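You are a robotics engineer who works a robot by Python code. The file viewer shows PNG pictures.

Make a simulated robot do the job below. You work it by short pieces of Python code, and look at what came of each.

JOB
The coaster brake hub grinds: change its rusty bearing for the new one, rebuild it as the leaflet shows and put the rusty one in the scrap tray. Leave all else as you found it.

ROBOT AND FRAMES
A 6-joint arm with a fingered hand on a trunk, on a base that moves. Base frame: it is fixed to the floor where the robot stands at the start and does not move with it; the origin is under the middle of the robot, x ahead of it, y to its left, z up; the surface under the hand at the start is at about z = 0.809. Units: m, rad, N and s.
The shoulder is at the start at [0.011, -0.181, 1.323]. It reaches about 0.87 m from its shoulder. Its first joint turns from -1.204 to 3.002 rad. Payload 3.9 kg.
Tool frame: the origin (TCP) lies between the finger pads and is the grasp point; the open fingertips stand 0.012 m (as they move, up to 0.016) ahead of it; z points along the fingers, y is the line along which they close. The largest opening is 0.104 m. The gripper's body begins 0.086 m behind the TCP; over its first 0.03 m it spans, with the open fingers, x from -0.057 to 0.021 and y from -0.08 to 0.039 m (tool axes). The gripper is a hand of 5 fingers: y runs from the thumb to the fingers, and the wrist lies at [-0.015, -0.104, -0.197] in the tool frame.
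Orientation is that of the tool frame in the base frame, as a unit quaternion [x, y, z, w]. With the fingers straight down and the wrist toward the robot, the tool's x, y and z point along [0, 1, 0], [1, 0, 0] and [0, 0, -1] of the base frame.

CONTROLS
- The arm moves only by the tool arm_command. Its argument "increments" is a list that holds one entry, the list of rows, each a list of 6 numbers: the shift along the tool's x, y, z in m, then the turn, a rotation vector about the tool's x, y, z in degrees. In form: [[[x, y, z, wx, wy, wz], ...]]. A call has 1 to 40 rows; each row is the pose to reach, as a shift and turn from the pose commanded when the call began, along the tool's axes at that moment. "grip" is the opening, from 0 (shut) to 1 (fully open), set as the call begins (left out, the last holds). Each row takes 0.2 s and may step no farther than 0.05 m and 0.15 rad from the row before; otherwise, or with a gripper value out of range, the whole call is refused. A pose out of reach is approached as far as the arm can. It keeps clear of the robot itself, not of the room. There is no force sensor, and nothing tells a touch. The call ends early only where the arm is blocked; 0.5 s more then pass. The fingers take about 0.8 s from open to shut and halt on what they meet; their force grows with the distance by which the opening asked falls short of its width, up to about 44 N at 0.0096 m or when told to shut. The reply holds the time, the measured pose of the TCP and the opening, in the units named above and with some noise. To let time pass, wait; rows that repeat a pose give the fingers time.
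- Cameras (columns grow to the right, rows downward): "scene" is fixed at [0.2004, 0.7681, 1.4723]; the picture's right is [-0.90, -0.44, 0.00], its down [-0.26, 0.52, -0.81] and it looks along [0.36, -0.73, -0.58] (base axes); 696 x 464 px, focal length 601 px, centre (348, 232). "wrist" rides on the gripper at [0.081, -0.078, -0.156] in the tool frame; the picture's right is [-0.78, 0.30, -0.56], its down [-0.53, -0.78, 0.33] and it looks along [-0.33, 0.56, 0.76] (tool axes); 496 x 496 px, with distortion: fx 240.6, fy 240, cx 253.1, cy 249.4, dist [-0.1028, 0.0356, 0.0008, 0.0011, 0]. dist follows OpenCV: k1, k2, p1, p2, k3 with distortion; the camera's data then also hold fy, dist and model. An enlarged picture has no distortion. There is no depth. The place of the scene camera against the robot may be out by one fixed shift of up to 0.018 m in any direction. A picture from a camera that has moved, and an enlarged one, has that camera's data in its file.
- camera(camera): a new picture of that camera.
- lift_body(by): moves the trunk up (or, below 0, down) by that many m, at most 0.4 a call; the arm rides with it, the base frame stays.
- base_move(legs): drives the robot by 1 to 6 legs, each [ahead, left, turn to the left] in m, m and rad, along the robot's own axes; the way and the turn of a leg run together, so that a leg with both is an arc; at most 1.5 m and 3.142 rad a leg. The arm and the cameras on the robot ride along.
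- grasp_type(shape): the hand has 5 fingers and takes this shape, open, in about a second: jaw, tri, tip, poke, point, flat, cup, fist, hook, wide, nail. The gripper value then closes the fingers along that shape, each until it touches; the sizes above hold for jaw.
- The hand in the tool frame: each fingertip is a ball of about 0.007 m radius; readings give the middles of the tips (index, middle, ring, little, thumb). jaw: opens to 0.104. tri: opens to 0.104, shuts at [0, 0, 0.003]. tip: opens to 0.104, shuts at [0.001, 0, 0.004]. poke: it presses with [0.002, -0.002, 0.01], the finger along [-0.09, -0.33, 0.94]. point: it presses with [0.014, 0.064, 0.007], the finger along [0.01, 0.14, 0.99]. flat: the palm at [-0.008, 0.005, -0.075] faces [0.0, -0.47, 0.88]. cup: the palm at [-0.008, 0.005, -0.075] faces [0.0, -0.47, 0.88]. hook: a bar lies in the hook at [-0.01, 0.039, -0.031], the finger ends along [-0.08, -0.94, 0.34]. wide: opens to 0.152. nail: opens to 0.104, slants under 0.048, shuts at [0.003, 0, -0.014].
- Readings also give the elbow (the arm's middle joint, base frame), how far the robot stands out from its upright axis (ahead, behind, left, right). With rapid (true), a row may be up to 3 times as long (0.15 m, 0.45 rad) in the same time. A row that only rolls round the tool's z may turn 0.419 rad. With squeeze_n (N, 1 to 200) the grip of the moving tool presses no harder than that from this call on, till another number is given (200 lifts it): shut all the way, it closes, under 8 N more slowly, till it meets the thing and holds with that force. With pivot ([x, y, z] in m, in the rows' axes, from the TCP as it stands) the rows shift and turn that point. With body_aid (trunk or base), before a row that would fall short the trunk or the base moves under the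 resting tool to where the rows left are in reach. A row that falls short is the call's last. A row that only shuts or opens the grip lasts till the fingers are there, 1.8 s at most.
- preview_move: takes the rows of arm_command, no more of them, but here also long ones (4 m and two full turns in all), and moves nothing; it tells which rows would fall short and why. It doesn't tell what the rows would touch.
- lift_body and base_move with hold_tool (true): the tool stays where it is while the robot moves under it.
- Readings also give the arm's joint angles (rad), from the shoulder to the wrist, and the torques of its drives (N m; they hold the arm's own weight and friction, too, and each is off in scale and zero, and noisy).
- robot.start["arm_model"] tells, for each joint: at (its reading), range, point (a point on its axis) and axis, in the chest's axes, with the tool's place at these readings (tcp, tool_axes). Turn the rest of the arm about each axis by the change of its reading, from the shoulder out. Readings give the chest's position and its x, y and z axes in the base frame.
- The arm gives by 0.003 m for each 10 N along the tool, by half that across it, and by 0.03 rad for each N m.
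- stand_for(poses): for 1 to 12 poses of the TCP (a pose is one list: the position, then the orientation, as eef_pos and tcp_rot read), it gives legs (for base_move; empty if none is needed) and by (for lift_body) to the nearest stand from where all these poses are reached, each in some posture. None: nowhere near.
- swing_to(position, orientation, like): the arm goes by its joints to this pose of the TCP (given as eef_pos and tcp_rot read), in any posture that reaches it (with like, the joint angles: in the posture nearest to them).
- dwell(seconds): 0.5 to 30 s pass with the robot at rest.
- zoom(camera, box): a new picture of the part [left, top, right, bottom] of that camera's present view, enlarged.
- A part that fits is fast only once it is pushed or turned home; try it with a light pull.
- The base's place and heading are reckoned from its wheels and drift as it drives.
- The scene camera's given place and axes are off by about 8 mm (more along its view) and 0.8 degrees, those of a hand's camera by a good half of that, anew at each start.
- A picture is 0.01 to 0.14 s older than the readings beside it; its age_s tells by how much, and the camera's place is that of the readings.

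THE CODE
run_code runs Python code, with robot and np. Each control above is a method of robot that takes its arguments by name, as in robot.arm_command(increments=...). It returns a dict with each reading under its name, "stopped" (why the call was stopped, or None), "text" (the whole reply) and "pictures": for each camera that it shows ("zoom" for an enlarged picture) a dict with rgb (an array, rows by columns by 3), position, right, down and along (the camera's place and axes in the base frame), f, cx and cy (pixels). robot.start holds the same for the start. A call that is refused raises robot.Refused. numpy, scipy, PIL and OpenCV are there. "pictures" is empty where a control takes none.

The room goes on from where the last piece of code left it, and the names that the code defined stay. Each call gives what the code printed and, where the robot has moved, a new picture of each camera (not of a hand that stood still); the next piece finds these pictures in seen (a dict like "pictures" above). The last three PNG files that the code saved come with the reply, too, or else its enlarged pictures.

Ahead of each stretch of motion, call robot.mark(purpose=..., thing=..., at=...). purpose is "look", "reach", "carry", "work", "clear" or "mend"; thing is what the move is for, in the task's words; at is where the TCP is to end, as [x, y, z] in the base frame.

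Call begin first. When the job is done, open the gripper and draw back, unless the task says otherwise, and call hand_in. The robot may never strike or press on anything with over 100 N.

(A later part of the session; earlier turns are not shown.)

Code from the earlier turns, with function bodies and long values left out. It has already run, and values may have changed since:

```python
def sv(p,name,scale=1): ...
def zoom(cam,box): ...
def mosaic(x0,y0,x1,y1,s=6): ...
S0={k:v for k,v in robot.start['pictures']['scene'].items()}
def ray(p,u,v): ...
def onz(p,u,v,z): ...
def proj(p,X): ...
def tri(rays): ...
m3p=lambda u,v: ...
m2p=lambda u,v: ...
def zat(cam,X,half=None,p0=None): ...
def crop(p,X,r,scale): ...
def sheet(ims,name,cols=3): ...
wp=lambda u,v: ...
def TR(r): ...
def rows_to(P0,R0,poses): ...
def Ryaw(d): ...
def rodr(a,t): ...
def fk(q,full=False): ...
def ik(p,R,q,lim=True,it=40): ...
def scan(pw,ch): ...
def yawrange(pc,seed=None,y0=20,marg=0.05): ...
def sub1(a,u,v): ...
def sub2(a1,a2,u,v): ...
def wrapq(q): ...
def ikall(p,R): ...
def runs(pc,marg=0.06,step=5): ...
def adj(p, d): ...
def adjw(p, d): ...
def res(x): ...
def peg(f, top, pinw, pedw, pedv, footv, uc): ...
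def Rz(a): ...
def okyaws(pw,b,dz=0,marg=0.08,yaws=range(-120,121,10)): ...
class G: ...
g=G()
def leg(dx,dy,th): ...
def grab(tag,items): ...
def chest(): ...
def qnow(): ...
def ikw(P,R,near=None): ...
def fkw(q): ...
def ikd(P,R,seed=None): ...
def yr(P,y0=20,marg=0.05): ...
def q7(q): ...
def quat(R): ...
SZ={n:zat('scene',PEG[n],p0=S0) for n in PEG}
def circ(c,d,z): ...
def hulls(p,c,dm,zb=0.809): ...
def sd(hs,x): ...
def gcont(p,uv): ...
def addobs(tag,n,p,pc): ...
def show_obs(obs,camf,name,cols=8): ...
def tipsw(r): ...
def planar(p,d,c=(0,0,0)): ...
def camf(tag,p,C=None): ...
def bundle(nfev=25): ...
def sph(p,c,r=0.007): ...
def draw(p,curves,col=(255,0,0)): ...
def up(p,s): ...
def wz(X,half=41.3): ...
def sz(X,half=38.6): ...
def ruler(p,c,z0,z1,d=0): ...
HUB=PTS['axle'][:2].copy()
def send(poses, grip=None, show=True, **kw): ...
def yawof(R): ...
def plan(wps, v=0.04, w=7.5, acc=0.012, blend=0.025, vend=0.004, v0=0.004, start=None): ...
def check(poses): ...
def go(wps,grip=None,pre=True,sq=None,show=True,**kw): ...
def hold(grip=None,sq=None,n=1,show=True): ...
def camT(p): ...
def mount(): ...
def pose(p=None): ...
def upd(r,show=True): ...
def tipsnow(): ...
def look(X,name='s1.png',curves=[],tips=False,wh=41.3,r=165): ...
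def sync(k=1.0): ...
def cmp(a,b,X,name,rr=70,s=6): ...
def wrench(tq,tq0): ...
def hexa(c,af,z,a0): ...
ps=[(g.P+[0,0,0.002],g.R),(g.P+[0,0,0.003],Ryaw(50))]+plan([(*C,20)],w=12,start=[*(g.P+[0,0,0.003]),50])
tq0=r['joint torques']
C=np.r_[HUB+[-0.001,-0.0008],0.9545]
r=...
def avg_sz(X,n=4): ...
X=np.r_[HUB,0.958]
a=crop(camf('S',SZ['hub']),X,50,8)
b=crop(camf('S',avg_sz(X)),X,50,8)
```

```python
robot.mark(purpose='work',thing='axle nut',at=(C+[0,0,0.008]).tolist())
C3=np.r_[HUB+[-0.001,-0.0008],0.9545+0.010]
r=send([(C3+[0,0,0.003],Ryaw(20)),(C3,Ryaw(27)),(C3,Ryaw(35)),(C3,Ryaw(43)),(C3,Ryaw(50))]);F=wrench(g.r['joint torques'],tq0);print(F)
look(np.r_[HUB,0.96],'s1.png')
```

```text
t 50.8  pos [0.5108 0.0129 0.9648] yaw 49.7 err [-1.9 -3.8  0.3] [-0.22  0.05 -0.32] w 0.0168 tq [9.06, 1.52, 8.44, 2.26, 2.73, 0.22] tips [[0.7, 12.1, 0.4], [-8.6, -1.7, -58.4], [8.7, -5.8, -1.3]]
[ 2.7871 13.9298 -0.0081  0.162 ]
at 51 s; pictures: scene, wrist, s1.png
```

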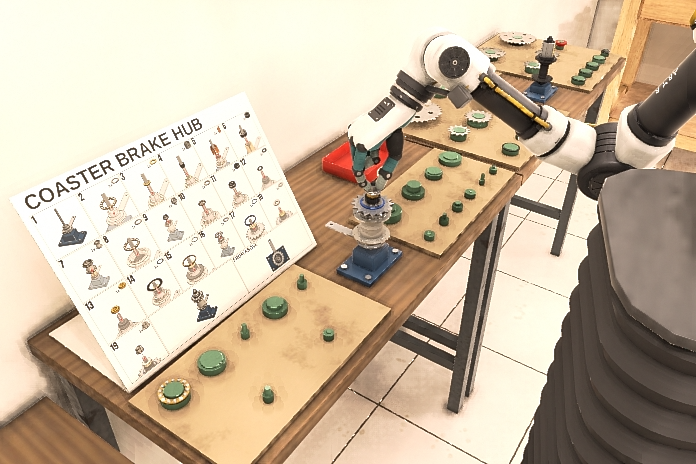

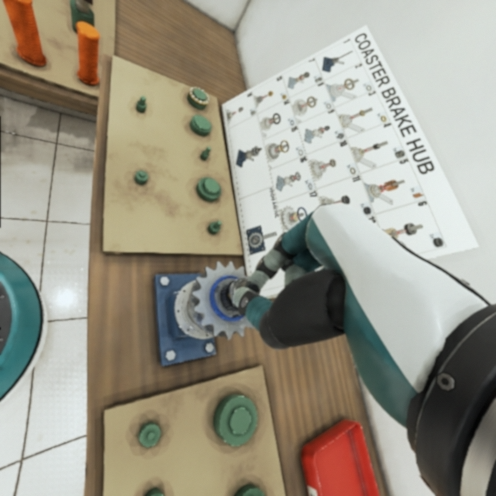

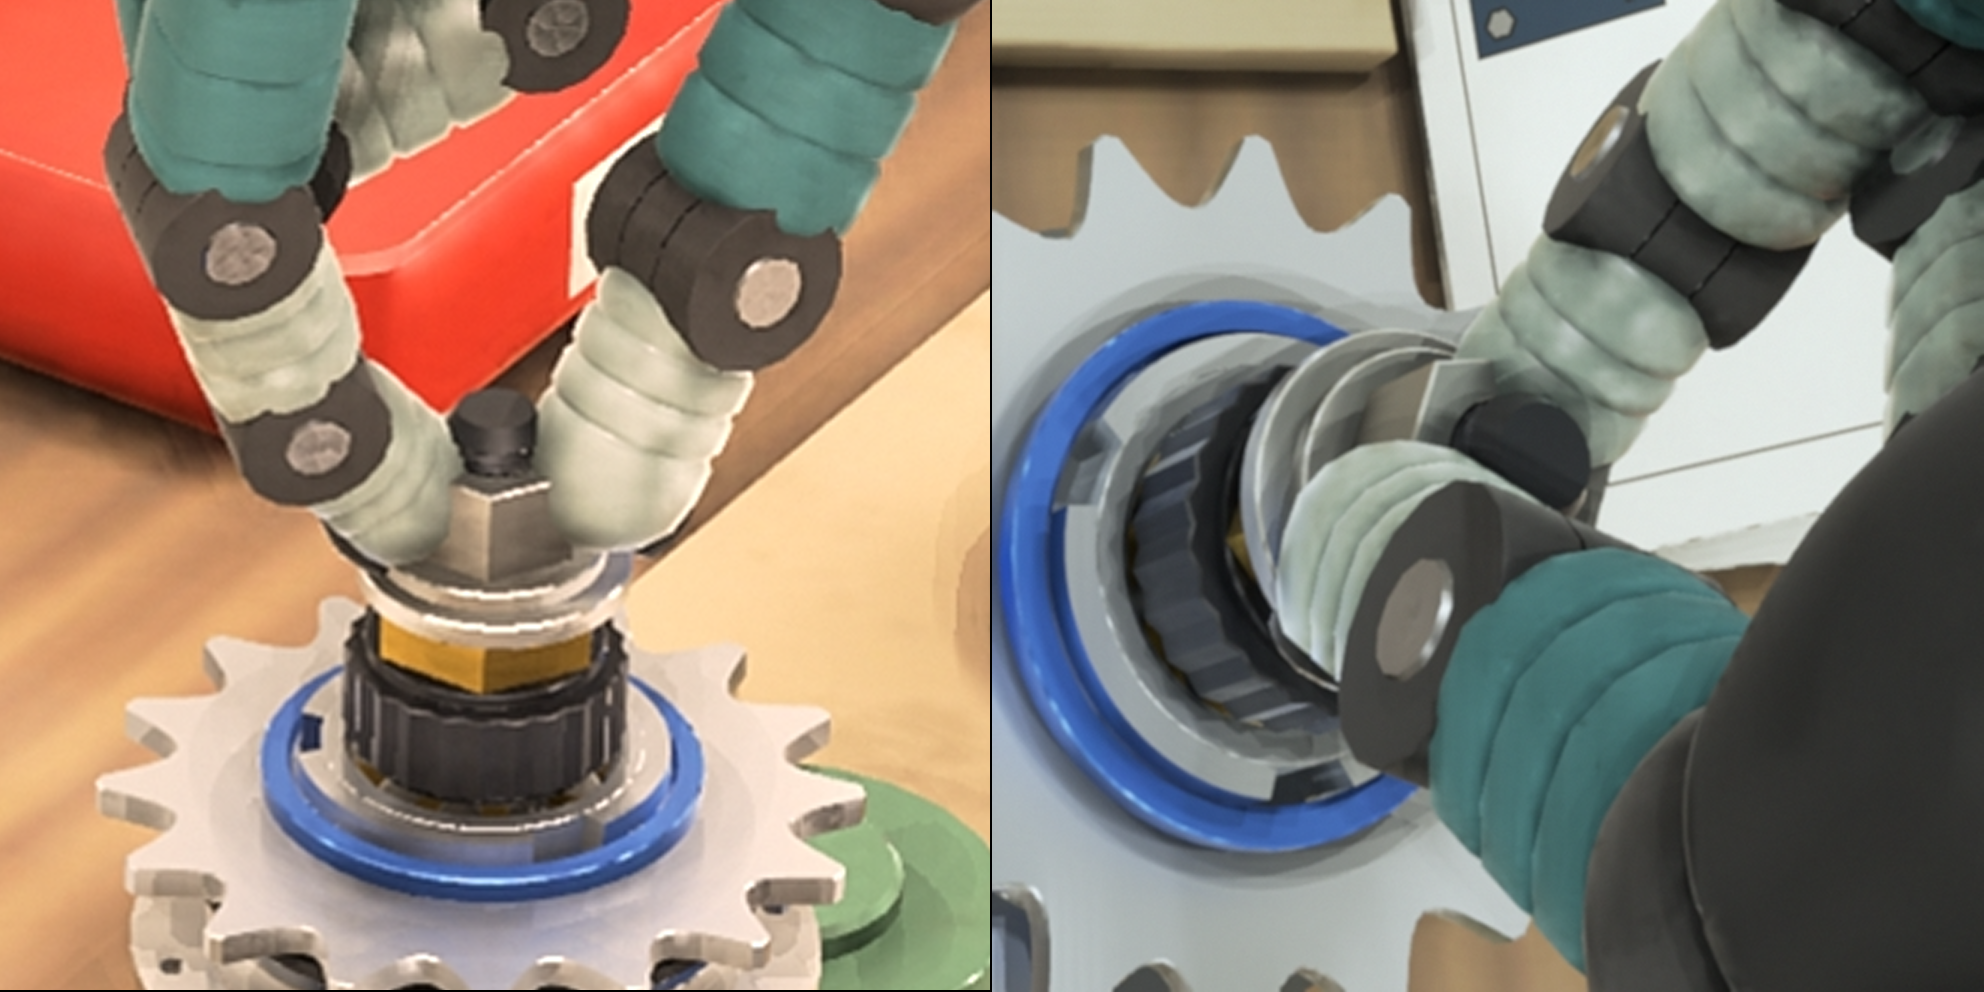

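```python
C3=np.r_[HUB+[-0.0015,-0.002],0.962]
r=send([(C3,Ryaw(43)),(C3,Ryaw(35)),(C3,Ryaw(27)),(C3,Ryaw(20))]);F=wrench(g.r['joint torques'],tq0);print(F)
look(np.r_[HUB,0.96],'s1.png')
```

```text
t 52.1  pos [0.5084 0.0162 0.9639] yaw 20.0 err [-3.8  0.7  1.9] [ 0.08 -0.33  0.02] w 0.0168 tq [7.62, 3.73, 6.95, -0.65, 2.44, -0.05] tips [[1.3, 13.2, 1.4], [-8.6, -1.7, -58.4], [-0.6, -6.1, -0.6]]
[ 8.7299  0.9824 -2.3086  0.0088]
at 52 s; pictures: scene, wrist, s1.png
```

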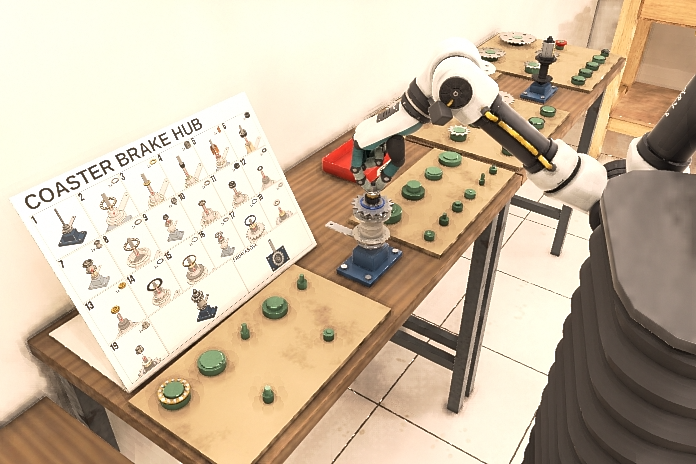

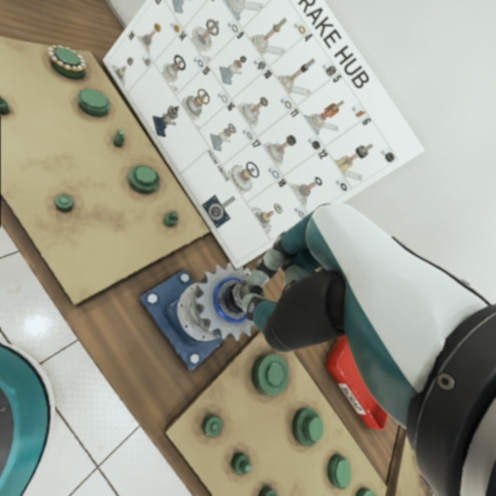

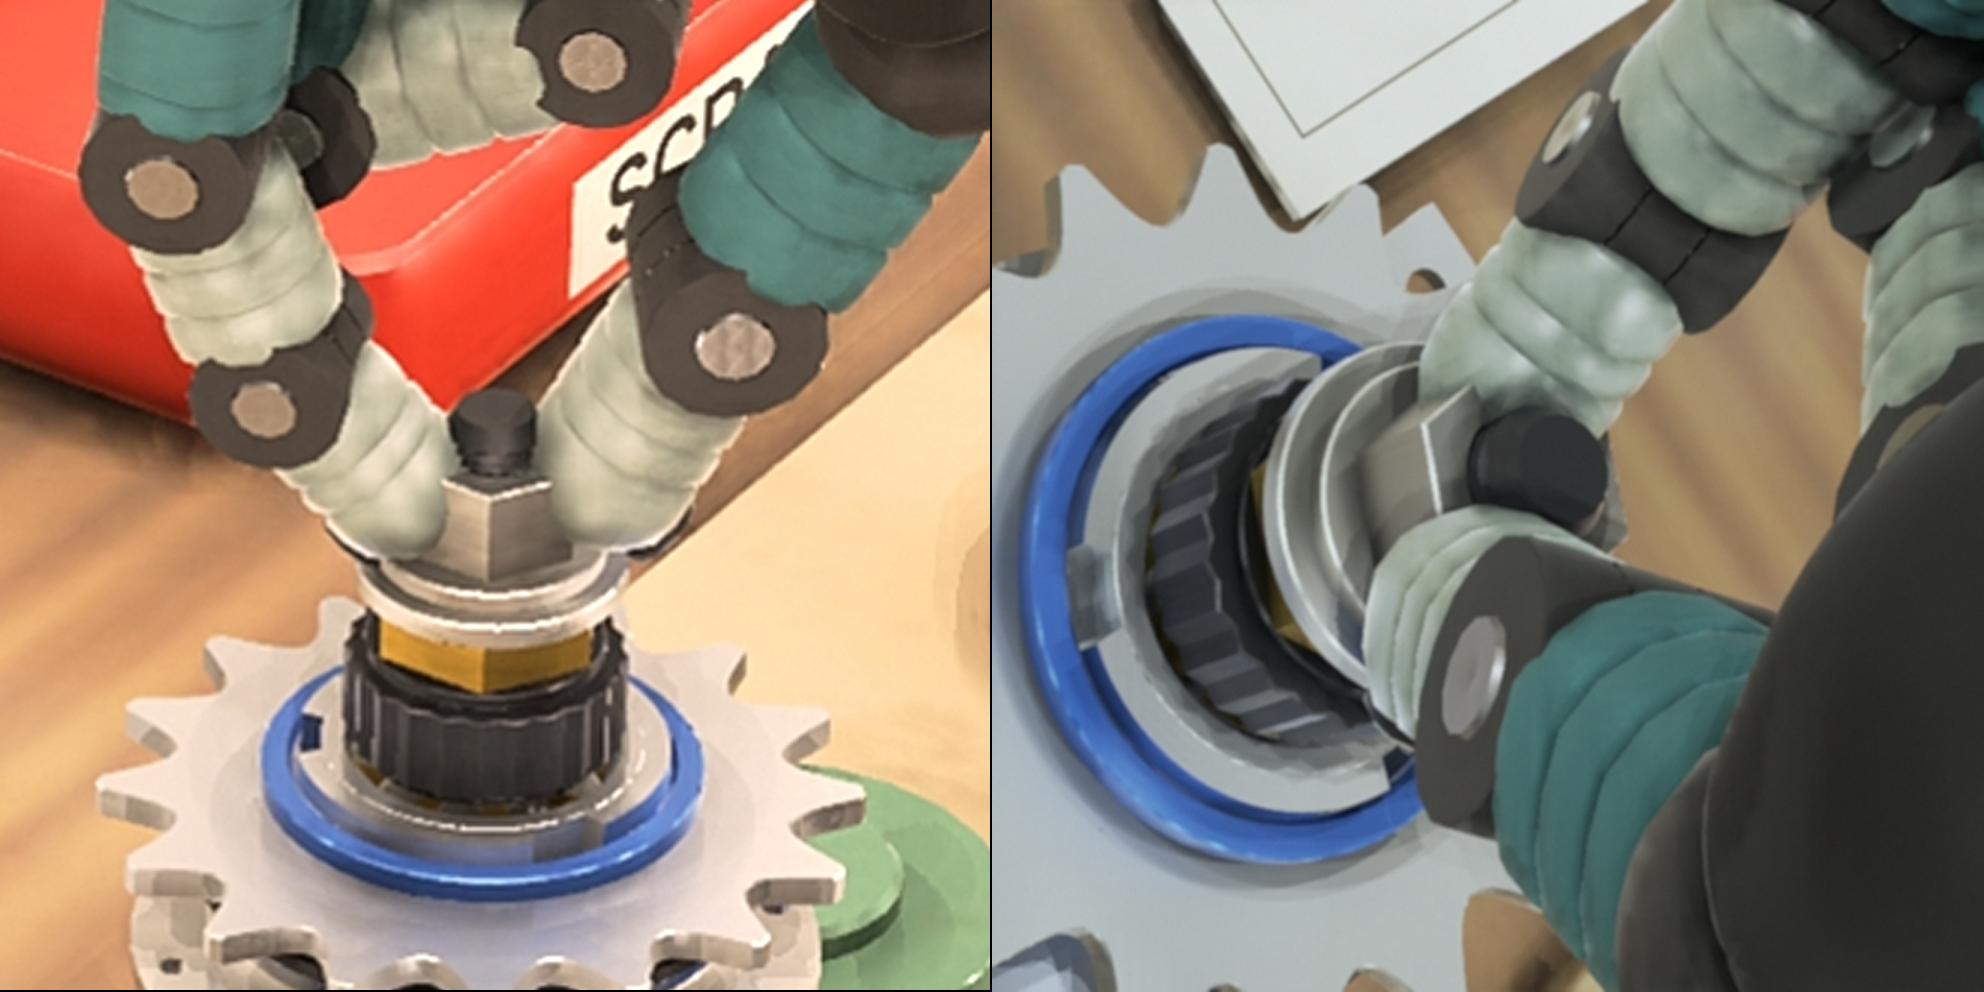

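```python
robot.mark(purpose='mend',thing='axle nut',at=[*HUB,0.967])
C=np.r_[HUB+[0.0006,-0.0006],0.967]
r=send([(C-[0,0,0.003],Ryaw(20)),(C,Ryaw(20))],grip=0.3)
r=robot.grasp_type(shape='nail');upd(r)
r=hold(grip=0.3,sq=10);print(r['fingertips'])
look(np.r_[HUB,0.965],'s1.png',tips=True)
```

```text
t 53.8  pos [0.514  0.0177 0.9676] yaw 20.1 err [-0.3  0.8  0.6] [-0.1  -0.01  0.13] w 0.0292 tq [6.14, 3.59, 6.92, -0.52, 0.94, -0.14] tips [[0.3, 22.5, 4.3], [-9.5, -4.5, -46.6], [0.7, -23.4, 3.5]]
t 54.7  pos [0.5141 0.0177 0.9676] yaw 20.1 err [-0.2  0.8  0.6] [-0.08  0.01  0.12] w 0.0982 tq [6.93, 4.26, 7.03, -0.52, 0.9, -0.09] tips [[-0.1, 59.2, 1.4], [-9.5, -4.5, -46.6], [-0.2, -58.4, 1.8]]
t 56.7  pos [0.5141 0.0176 0.9676] yaw 20.1 err [-0.2  0.7  0.6] [-0.09  0.01  0.13] w 0.0304 tq [6.77, 4.37, 6.49, -0.55, 0.89, -0.07] tips [[2.3, 23.3, -14.3], [-9.5, -4.5, -46.6], [0.4, -22.3, -14.7]]
[[0.0023, 0.0233, -0.0143], [-0.0095, -0.0045, -0.0466], [-0.0251, -0.0075, -0.0549], [-0.0357, -0.008, -0.0623], [0.0004, -0.0223, -0.0147]]
at 57 s; pictures: scene, wrist, s1.png
```

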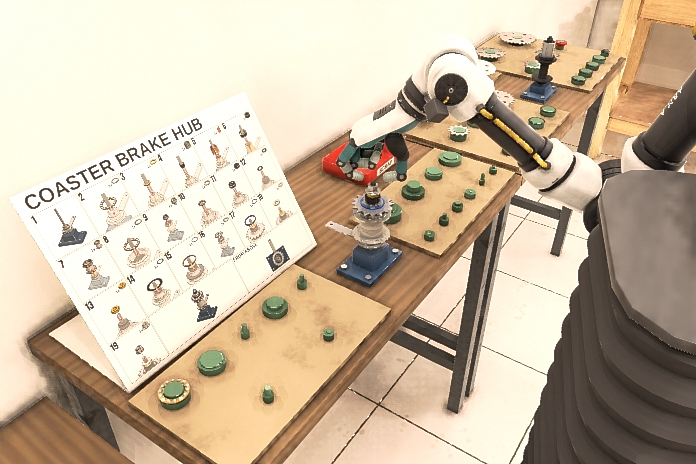

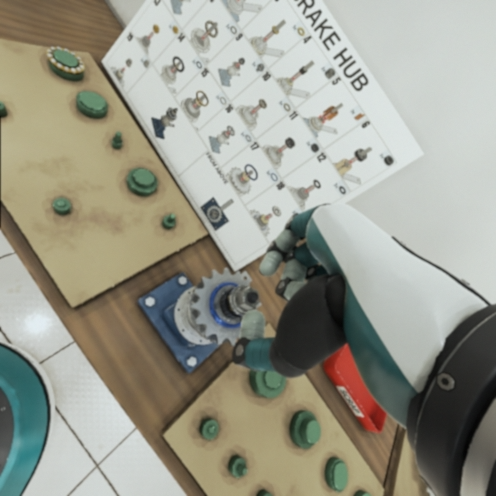

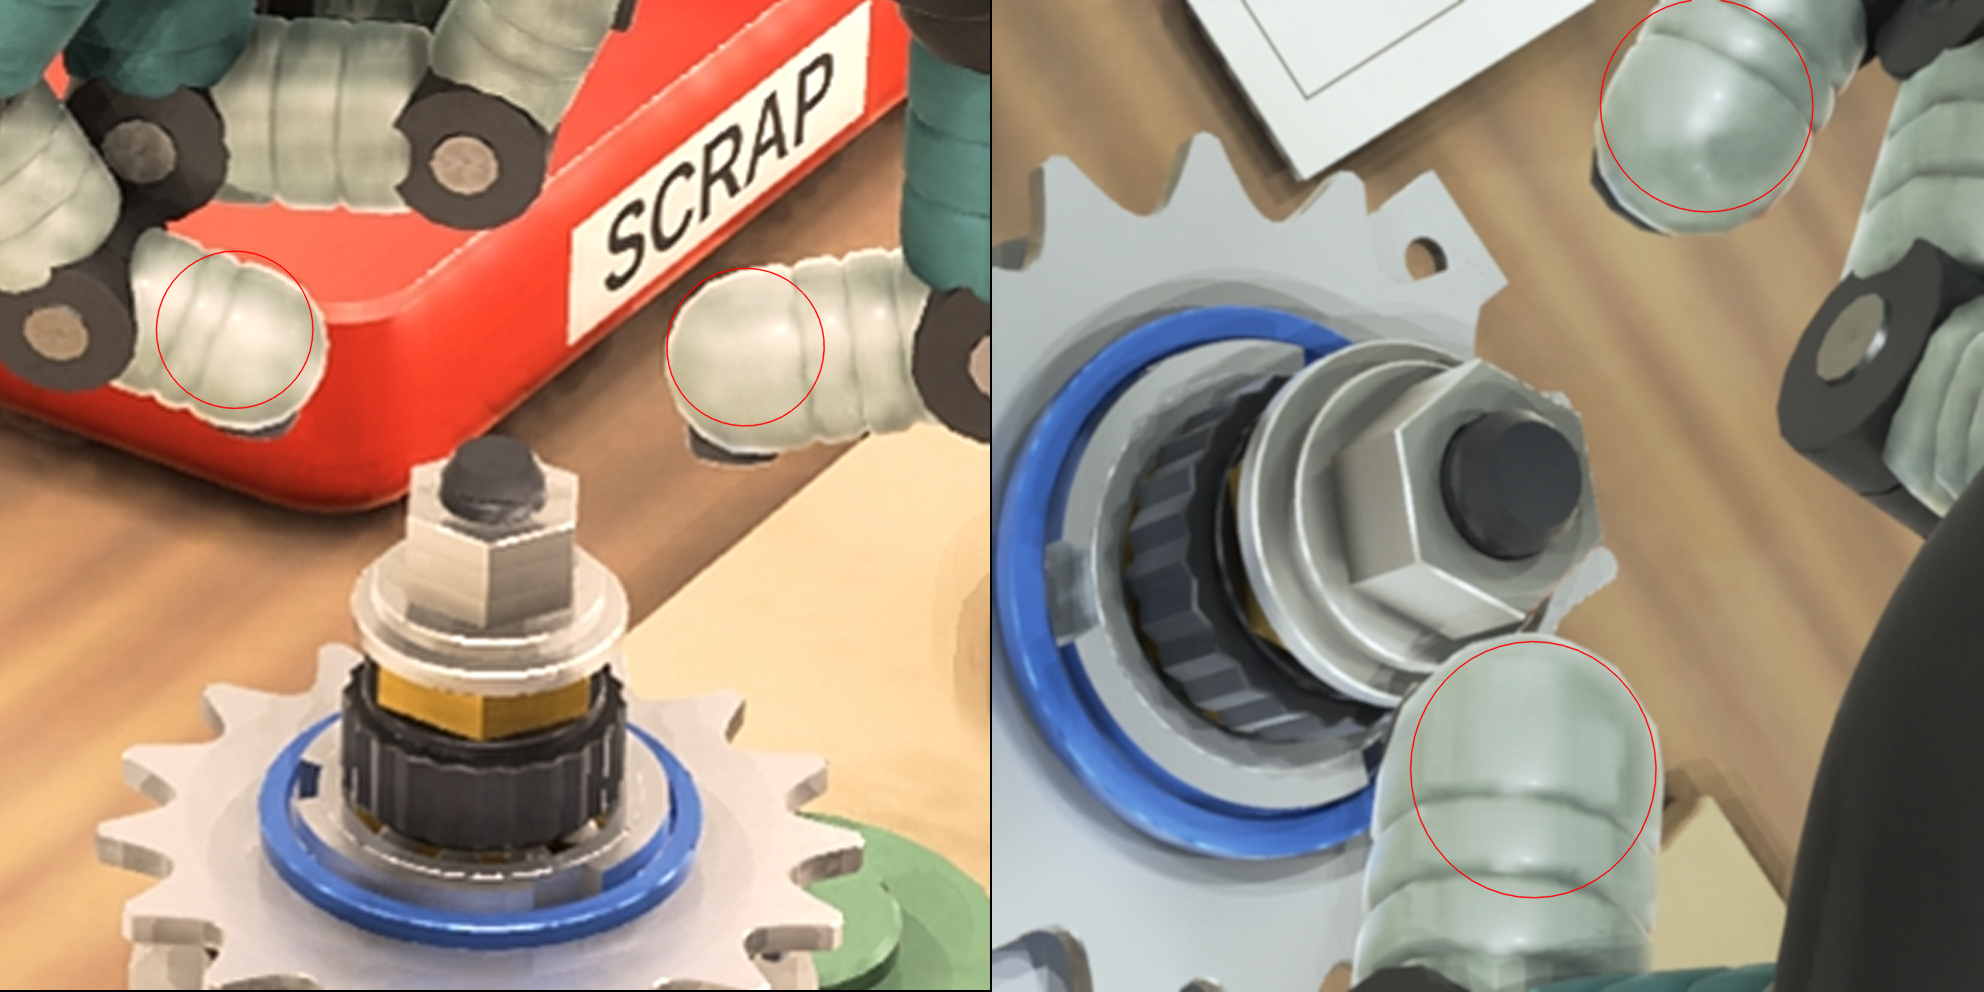

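```python
X=np.r_[HUB,0.935]
now=zat('scene',np.r_[0.513,0.014,0.935],p0=S0);print(now['cx'],now['cy'],SZ['hub']['cx'],SZ['hub']['cy'])
a=crop(camf('S',SZ['hub']),np.r_[HUB,0.958],50,8);b=crop(camf('S',now),np.r_[HUB,0.958],50,8)
d=np.abs(a['rgb'].astype(int)-b['rgb'].astype(int)).clip(0,80)*3
sheet([a,b,d.astype(np.uint8)],'s1.png')
p=sz(np.r_[HUB,0.86]);sheet([crop(camf('S',p),np.r_[HUB,0.868],130,6)],'s2.png')
```

```text
162.0 372.4 162.0 372.4
at 57 s; pictures: s2.png
```

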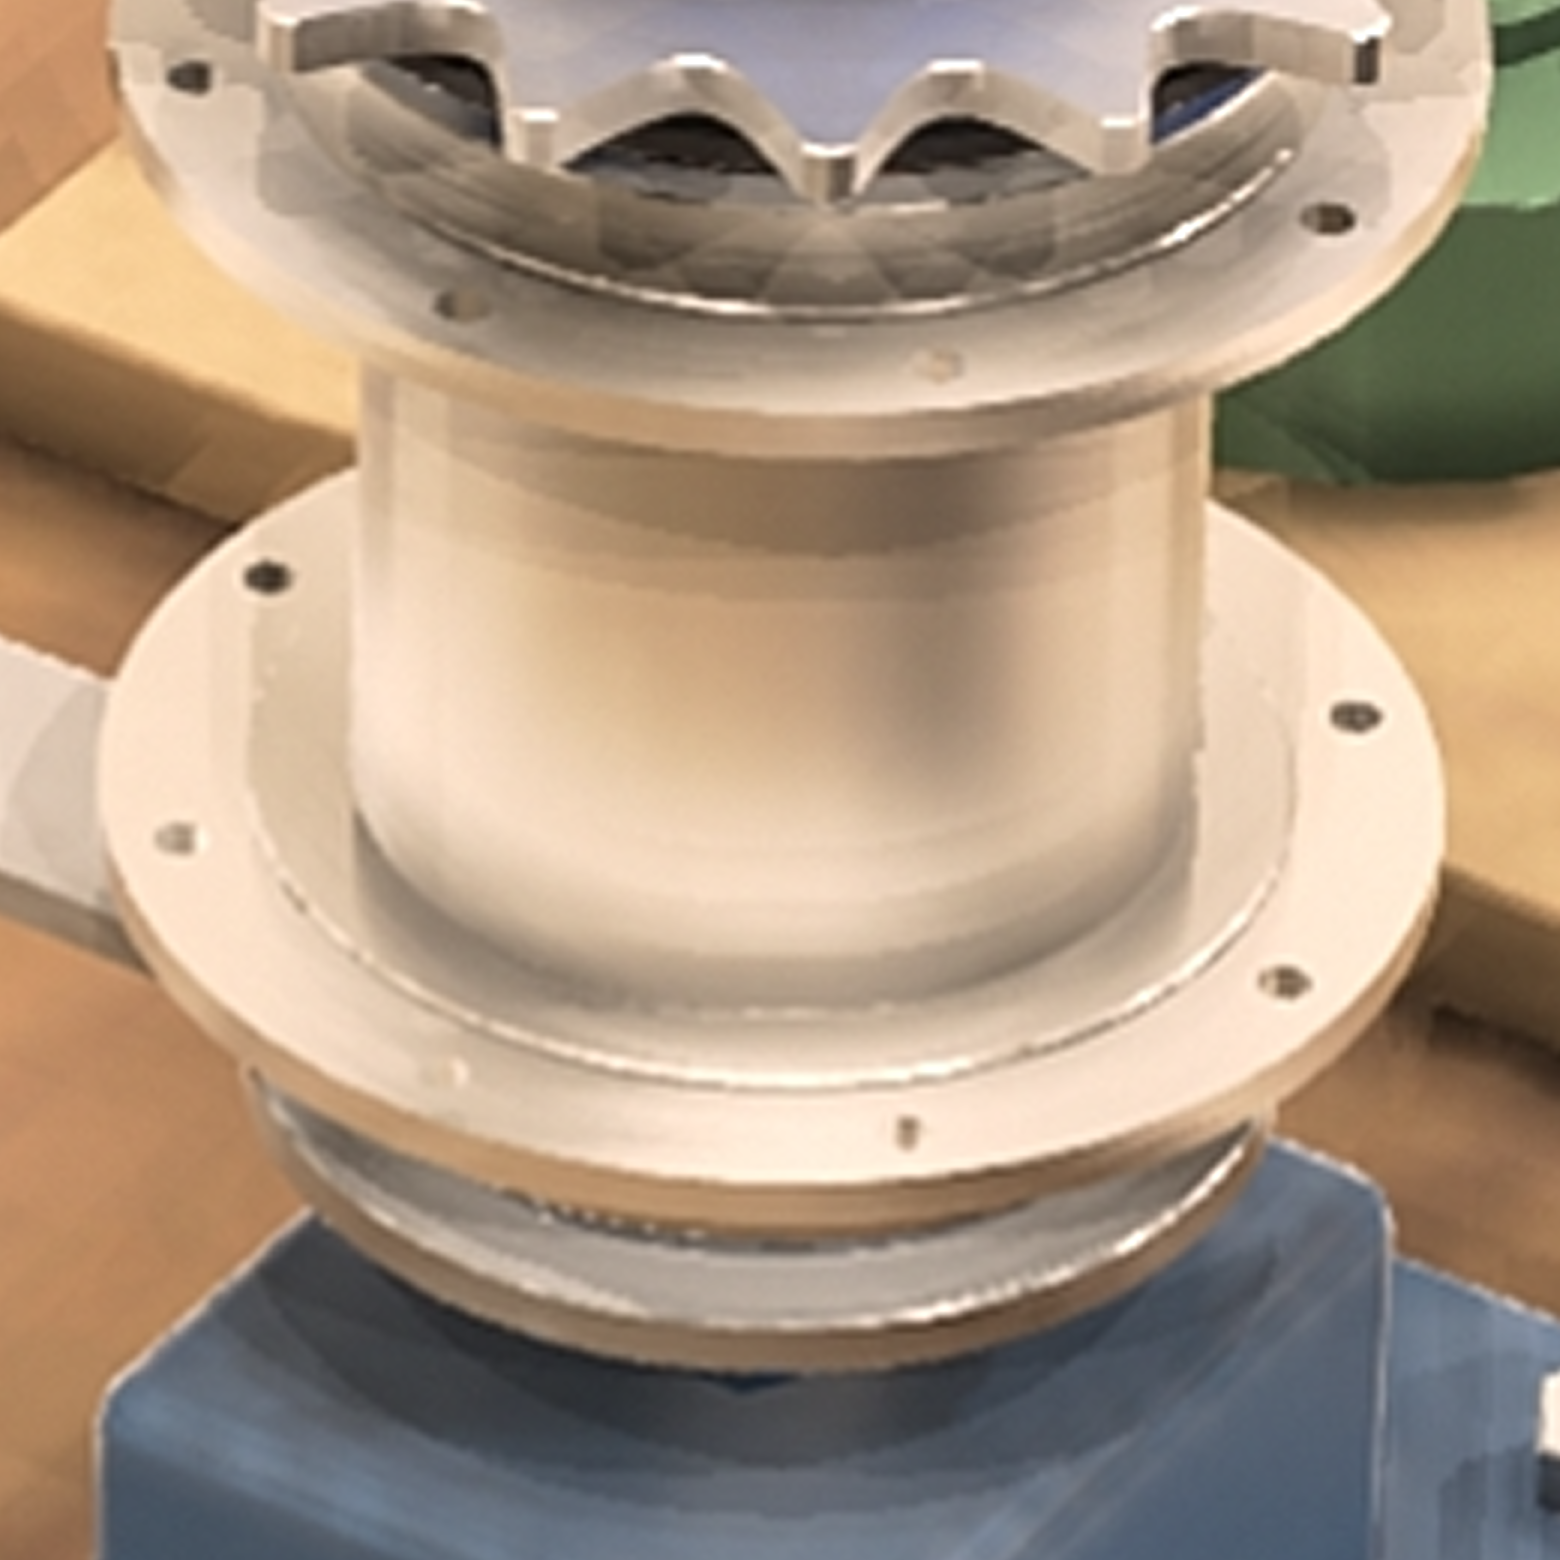

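View /workdir/runs/start0/s1.png

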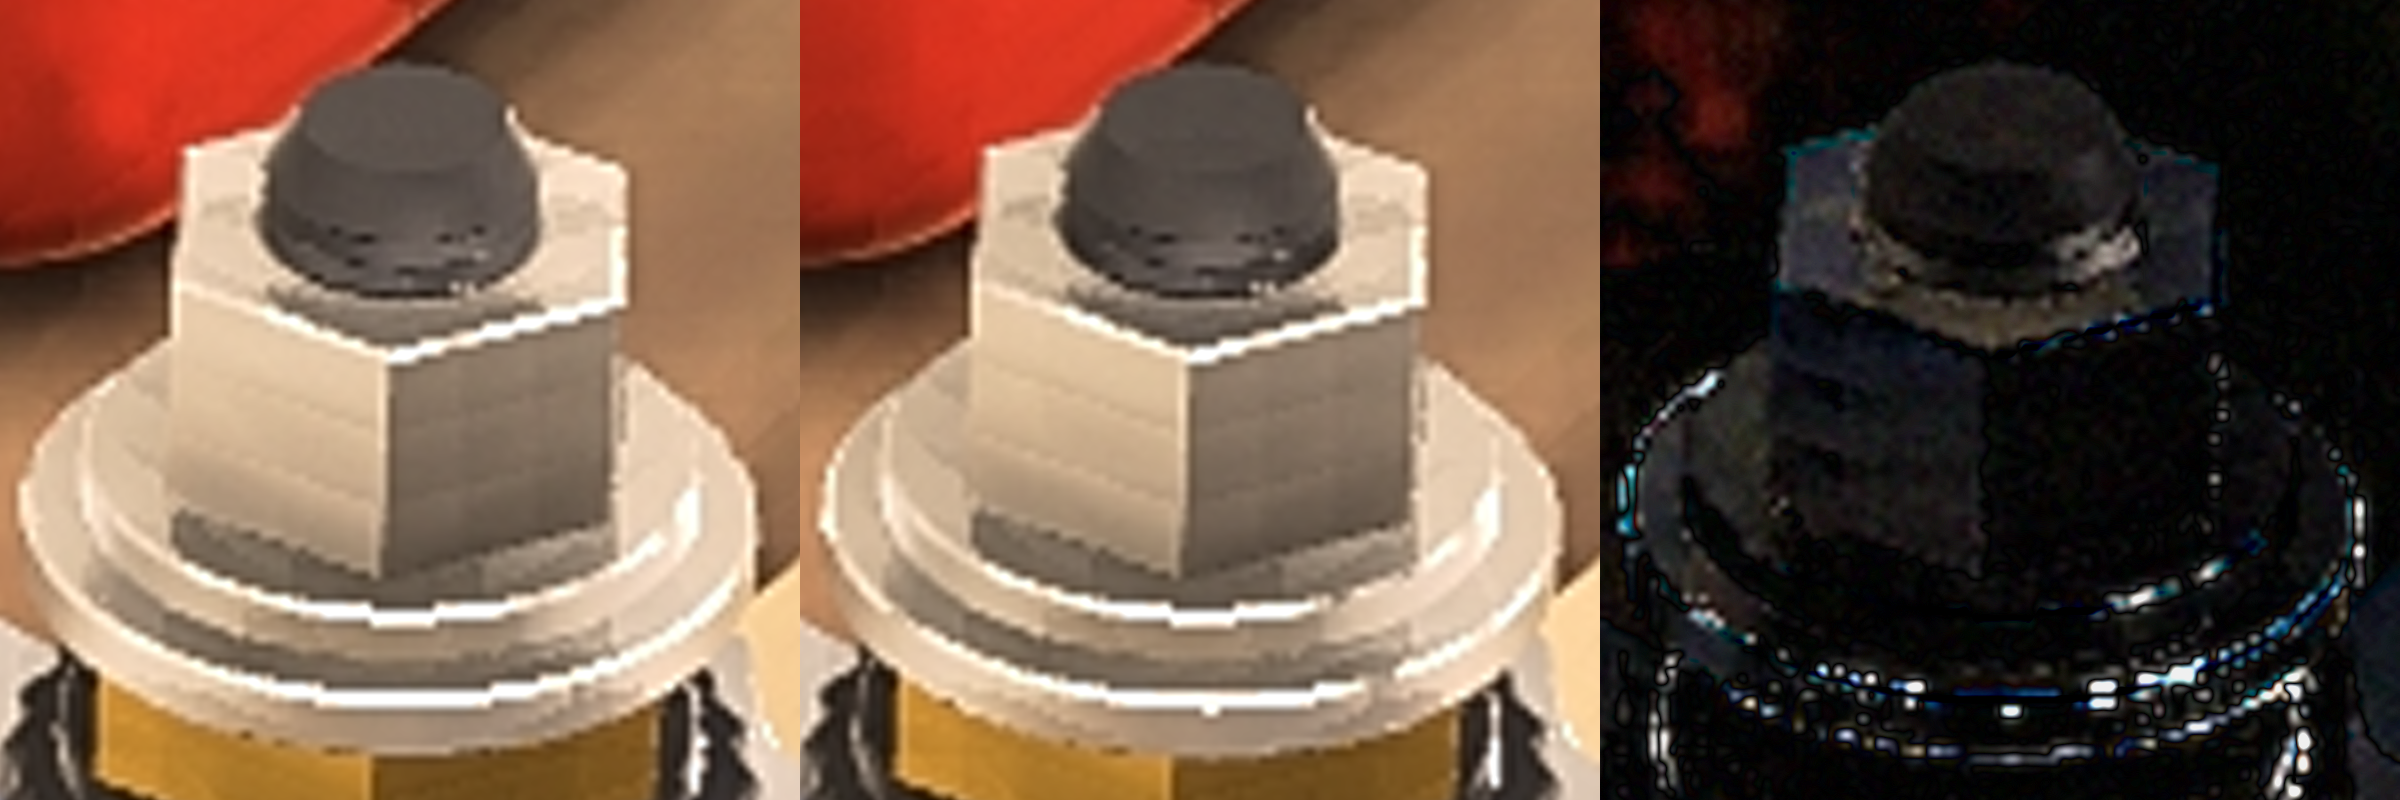

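```python
def sz(X,half=None):
    u,v=proj(camf('S',S0),X)[0];hw=58;hh=116/3
    u=round(min(max(u,hw),696-hw));v=round(min(max(v,hh+1),464-hh-1))
    return zoom('scene',[u-58,v-38,u+58,v+39])
robot.mark(purpose='reach',thing='axle nut and its washer',at=[*HUB,0.945])
C=np.r_[HUB+[0.0006,-0.0016],0.9447]
r=go([(*C,20,0.008)]);tq0=r['joint torques']
r=hold(grip=0.0,sq=25);print(wrench(g.r['joint torques'],tq0))
look(np.r_[HUB,0.958],'s1.png')
```

```text
t 58.3  pos [0.5129 0.0179 0.9446] yaw 20.1 err [-1.4  2.  -0.1] [0.04 0.1  0.1 ] w 0.0313 tq [6.69, 3.42, 6.82, -0.68, 0.77, -0.1] tips [[2.0, 23.0, -14.0], [-9.5, -4.5, -46.6], [1.7, -23.4, -13.7]]
t 59.7  pos [0.5137 0.0177 0.9465] yaw 20.1 err [-0.6  1.8  1.8] [-0.06  0.03  0.05] w 0.0177 tq [6.06, 4.86, 6.05, -0.39, 0.39, -0.08] tips [[2.6, 16.2, -13.2], [-9.2, -4.1, -52.2], [1.5, -19.1, -14.0]]
[-1.2827  0.663  -1.6122 -0.0041]
at 60 s; pictures: scene, wrist, s1.png
```

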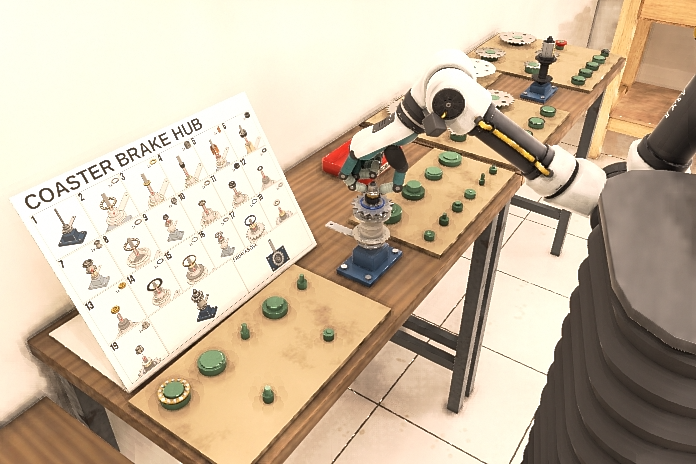

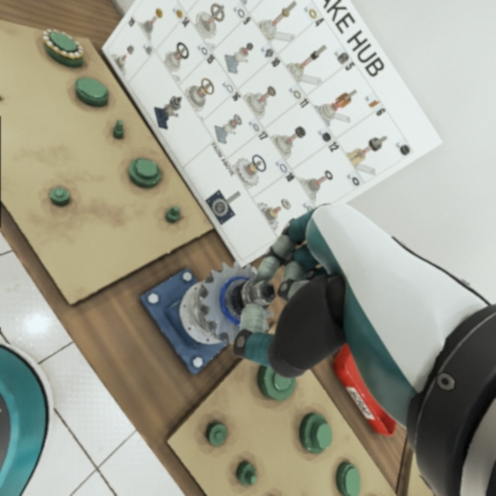

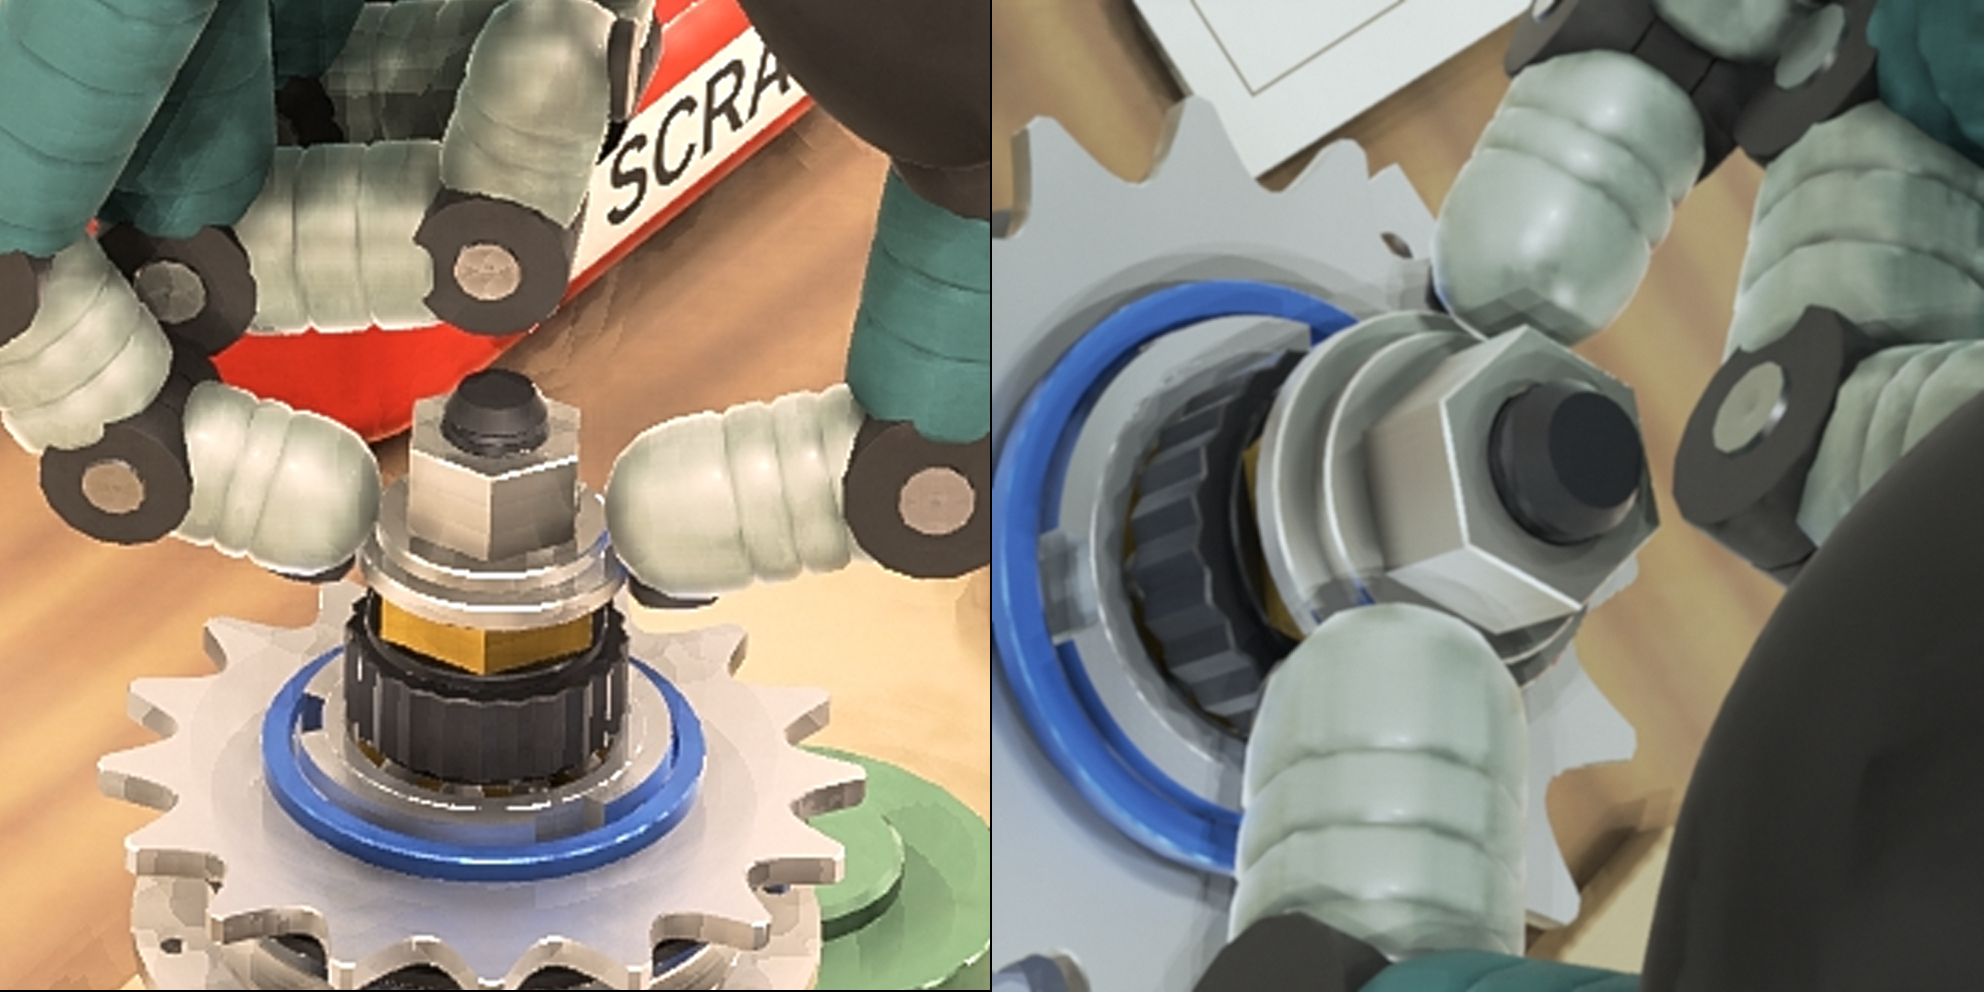

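```python
C=np.r_[HUB+[0.0006,-0.0016],0.9412]
r=send([(g.P,g.R),(C+[0,0,0.0015],Ryaw(20)),(C,Ryaw(20))],grip=0.27);tq0=r['joint torques']
r=hold(grip=0.0,sq=35);print(wrench(g.r['joint torques'],tq0))
look(np.r_[HUB,0.955],'s1.png')
```

```text
t 61.3  pos [0.5136 0.0176 0.9413] yaw 20.1 err [-0.7  1.7  0.1] [ 0.09 -0.01  0.12] w 0.028 tq [5.7, 3.63, 7.02, -0.5, 0.8, -0.06] tips [[1.5, 20.8, -14.0], [-9.4, -4.2, -48.3], [2.6, -22.6, -14.7]]
t 62.5  pos [0.5141 0.0156 0.9441] yaw 20.0 err [-0.2 -0.3  2.9] [-0.02 -0.09  0.04] w 0.0169 tq [4.9, 3.27, 5.2, 0.12, 0.07, -0.06] tips [[2.9, 15.8, -14.2], [-8.7, -4.6, -54.0], [1.8, -15.1, -16.4]]
[-2.1353  1.6135 -3.7899  0.0385]
at 62 s; pictures: scene, wrist, s1.png
```

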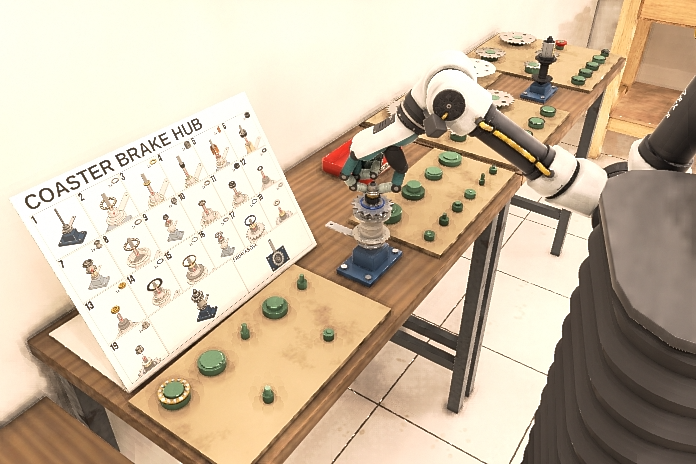

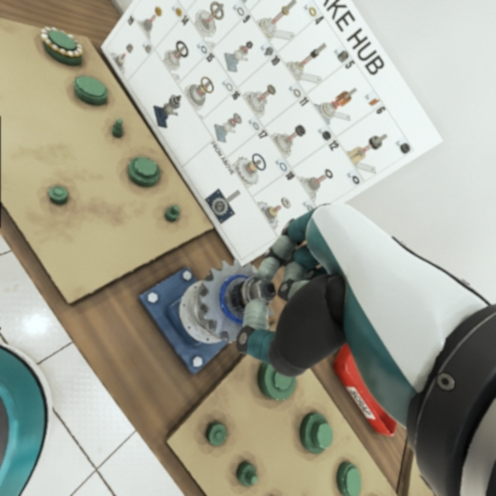

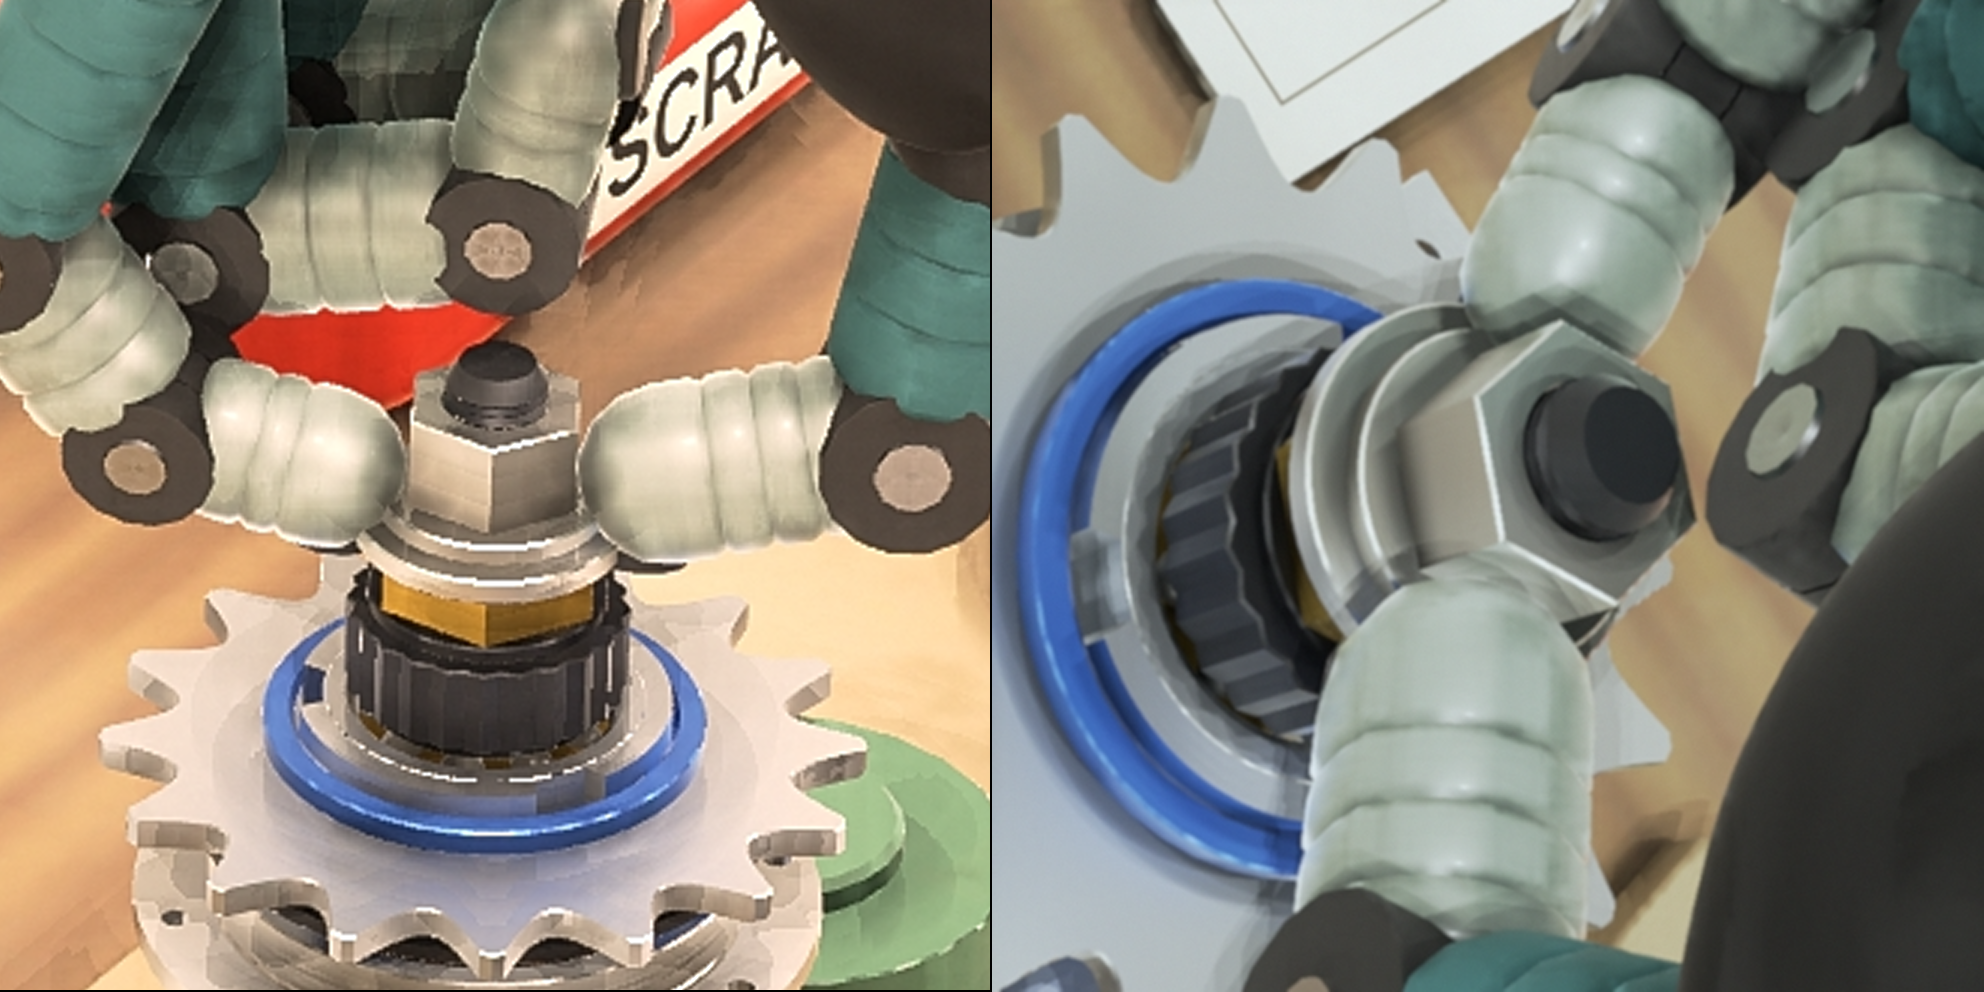

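```python
robot.mark(purpose='work',thing='axle nut',at=(C+[0,0,0.02]).tolist())
for dz in ([0.004,0.008],[0.012],[0.016],[0.020]):
    r=send([(C+[0,0,d],Ryaw(20)) for d in dz]);F=wrench(g.r['joint torques'],tq0);print(F)
    if F[2]>36 or g.mP[2]>0.950:break
look(np.r_[HUB,0.96],'s1.png')
```

```text
t 63.4  pos [0.5151 0.0162 0.9449] yaw 20.1 err [ 0.8  0.3 -4.3] [-0.03  0.17  0.07] w 0.0151 tq [8.17, 1.91, 9.45, -0.13, 0.99, 0.07] tips [[2.8, 14.8, -13.3], [-8.9, -3.9, -50.3], [2.2, -15.7, -15.1]]
[-3.3566  2.1536  6.9069  0.0141]
t 64.1  pos [0.5147 0.0174 0.9474] yaw 20.1 err [ 0.4  1.5 -5.8] [-0.09  0.53  0.11] w 0.0136 tq [9.72, 2.6, 11.78, -0.35, 1.85, 0.13] tips [[3.5, 13.7, -12.6], [-8.9, -3.9, -50.3], [2.5, -16.0, -13.7]]
[-1.7648  2.3203 12.0466  0.0013]
t 64.7  pos [0.5123 0.0158 0.9474] yaw 20.0 err [-2.1 -0.1 -9.8] [-0.16  0.79  0.02] w 0.0128 tq [11.3, 5.38, 14.19, -0.84, 2.47, 0.14] tips [[2.9, 14.7, -12.7], [-8.9, -3.9, -50.3], [3.0, -16.1, -12.8]]
[-1.3415  0.9762 18.0419 -0.0023]
t 66.2  pos [0.5124 0.0182 0.9622] yaw 20.2 err [-2.   2.2  1. ] [0.   0.   0.19] w 0.0 tq [6.14, 4.26, 5.54, -0.7, 0.43, -0.19] tips [[3.8, 3.2, -15.1], [-7.7, -4.5, -48.1], [3.2, -7.2, -15.3]]
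[ 0.0982 -1.5135 -2.568   0.0649]
at 66 s; pictures: scene, wrist, s1.png
```

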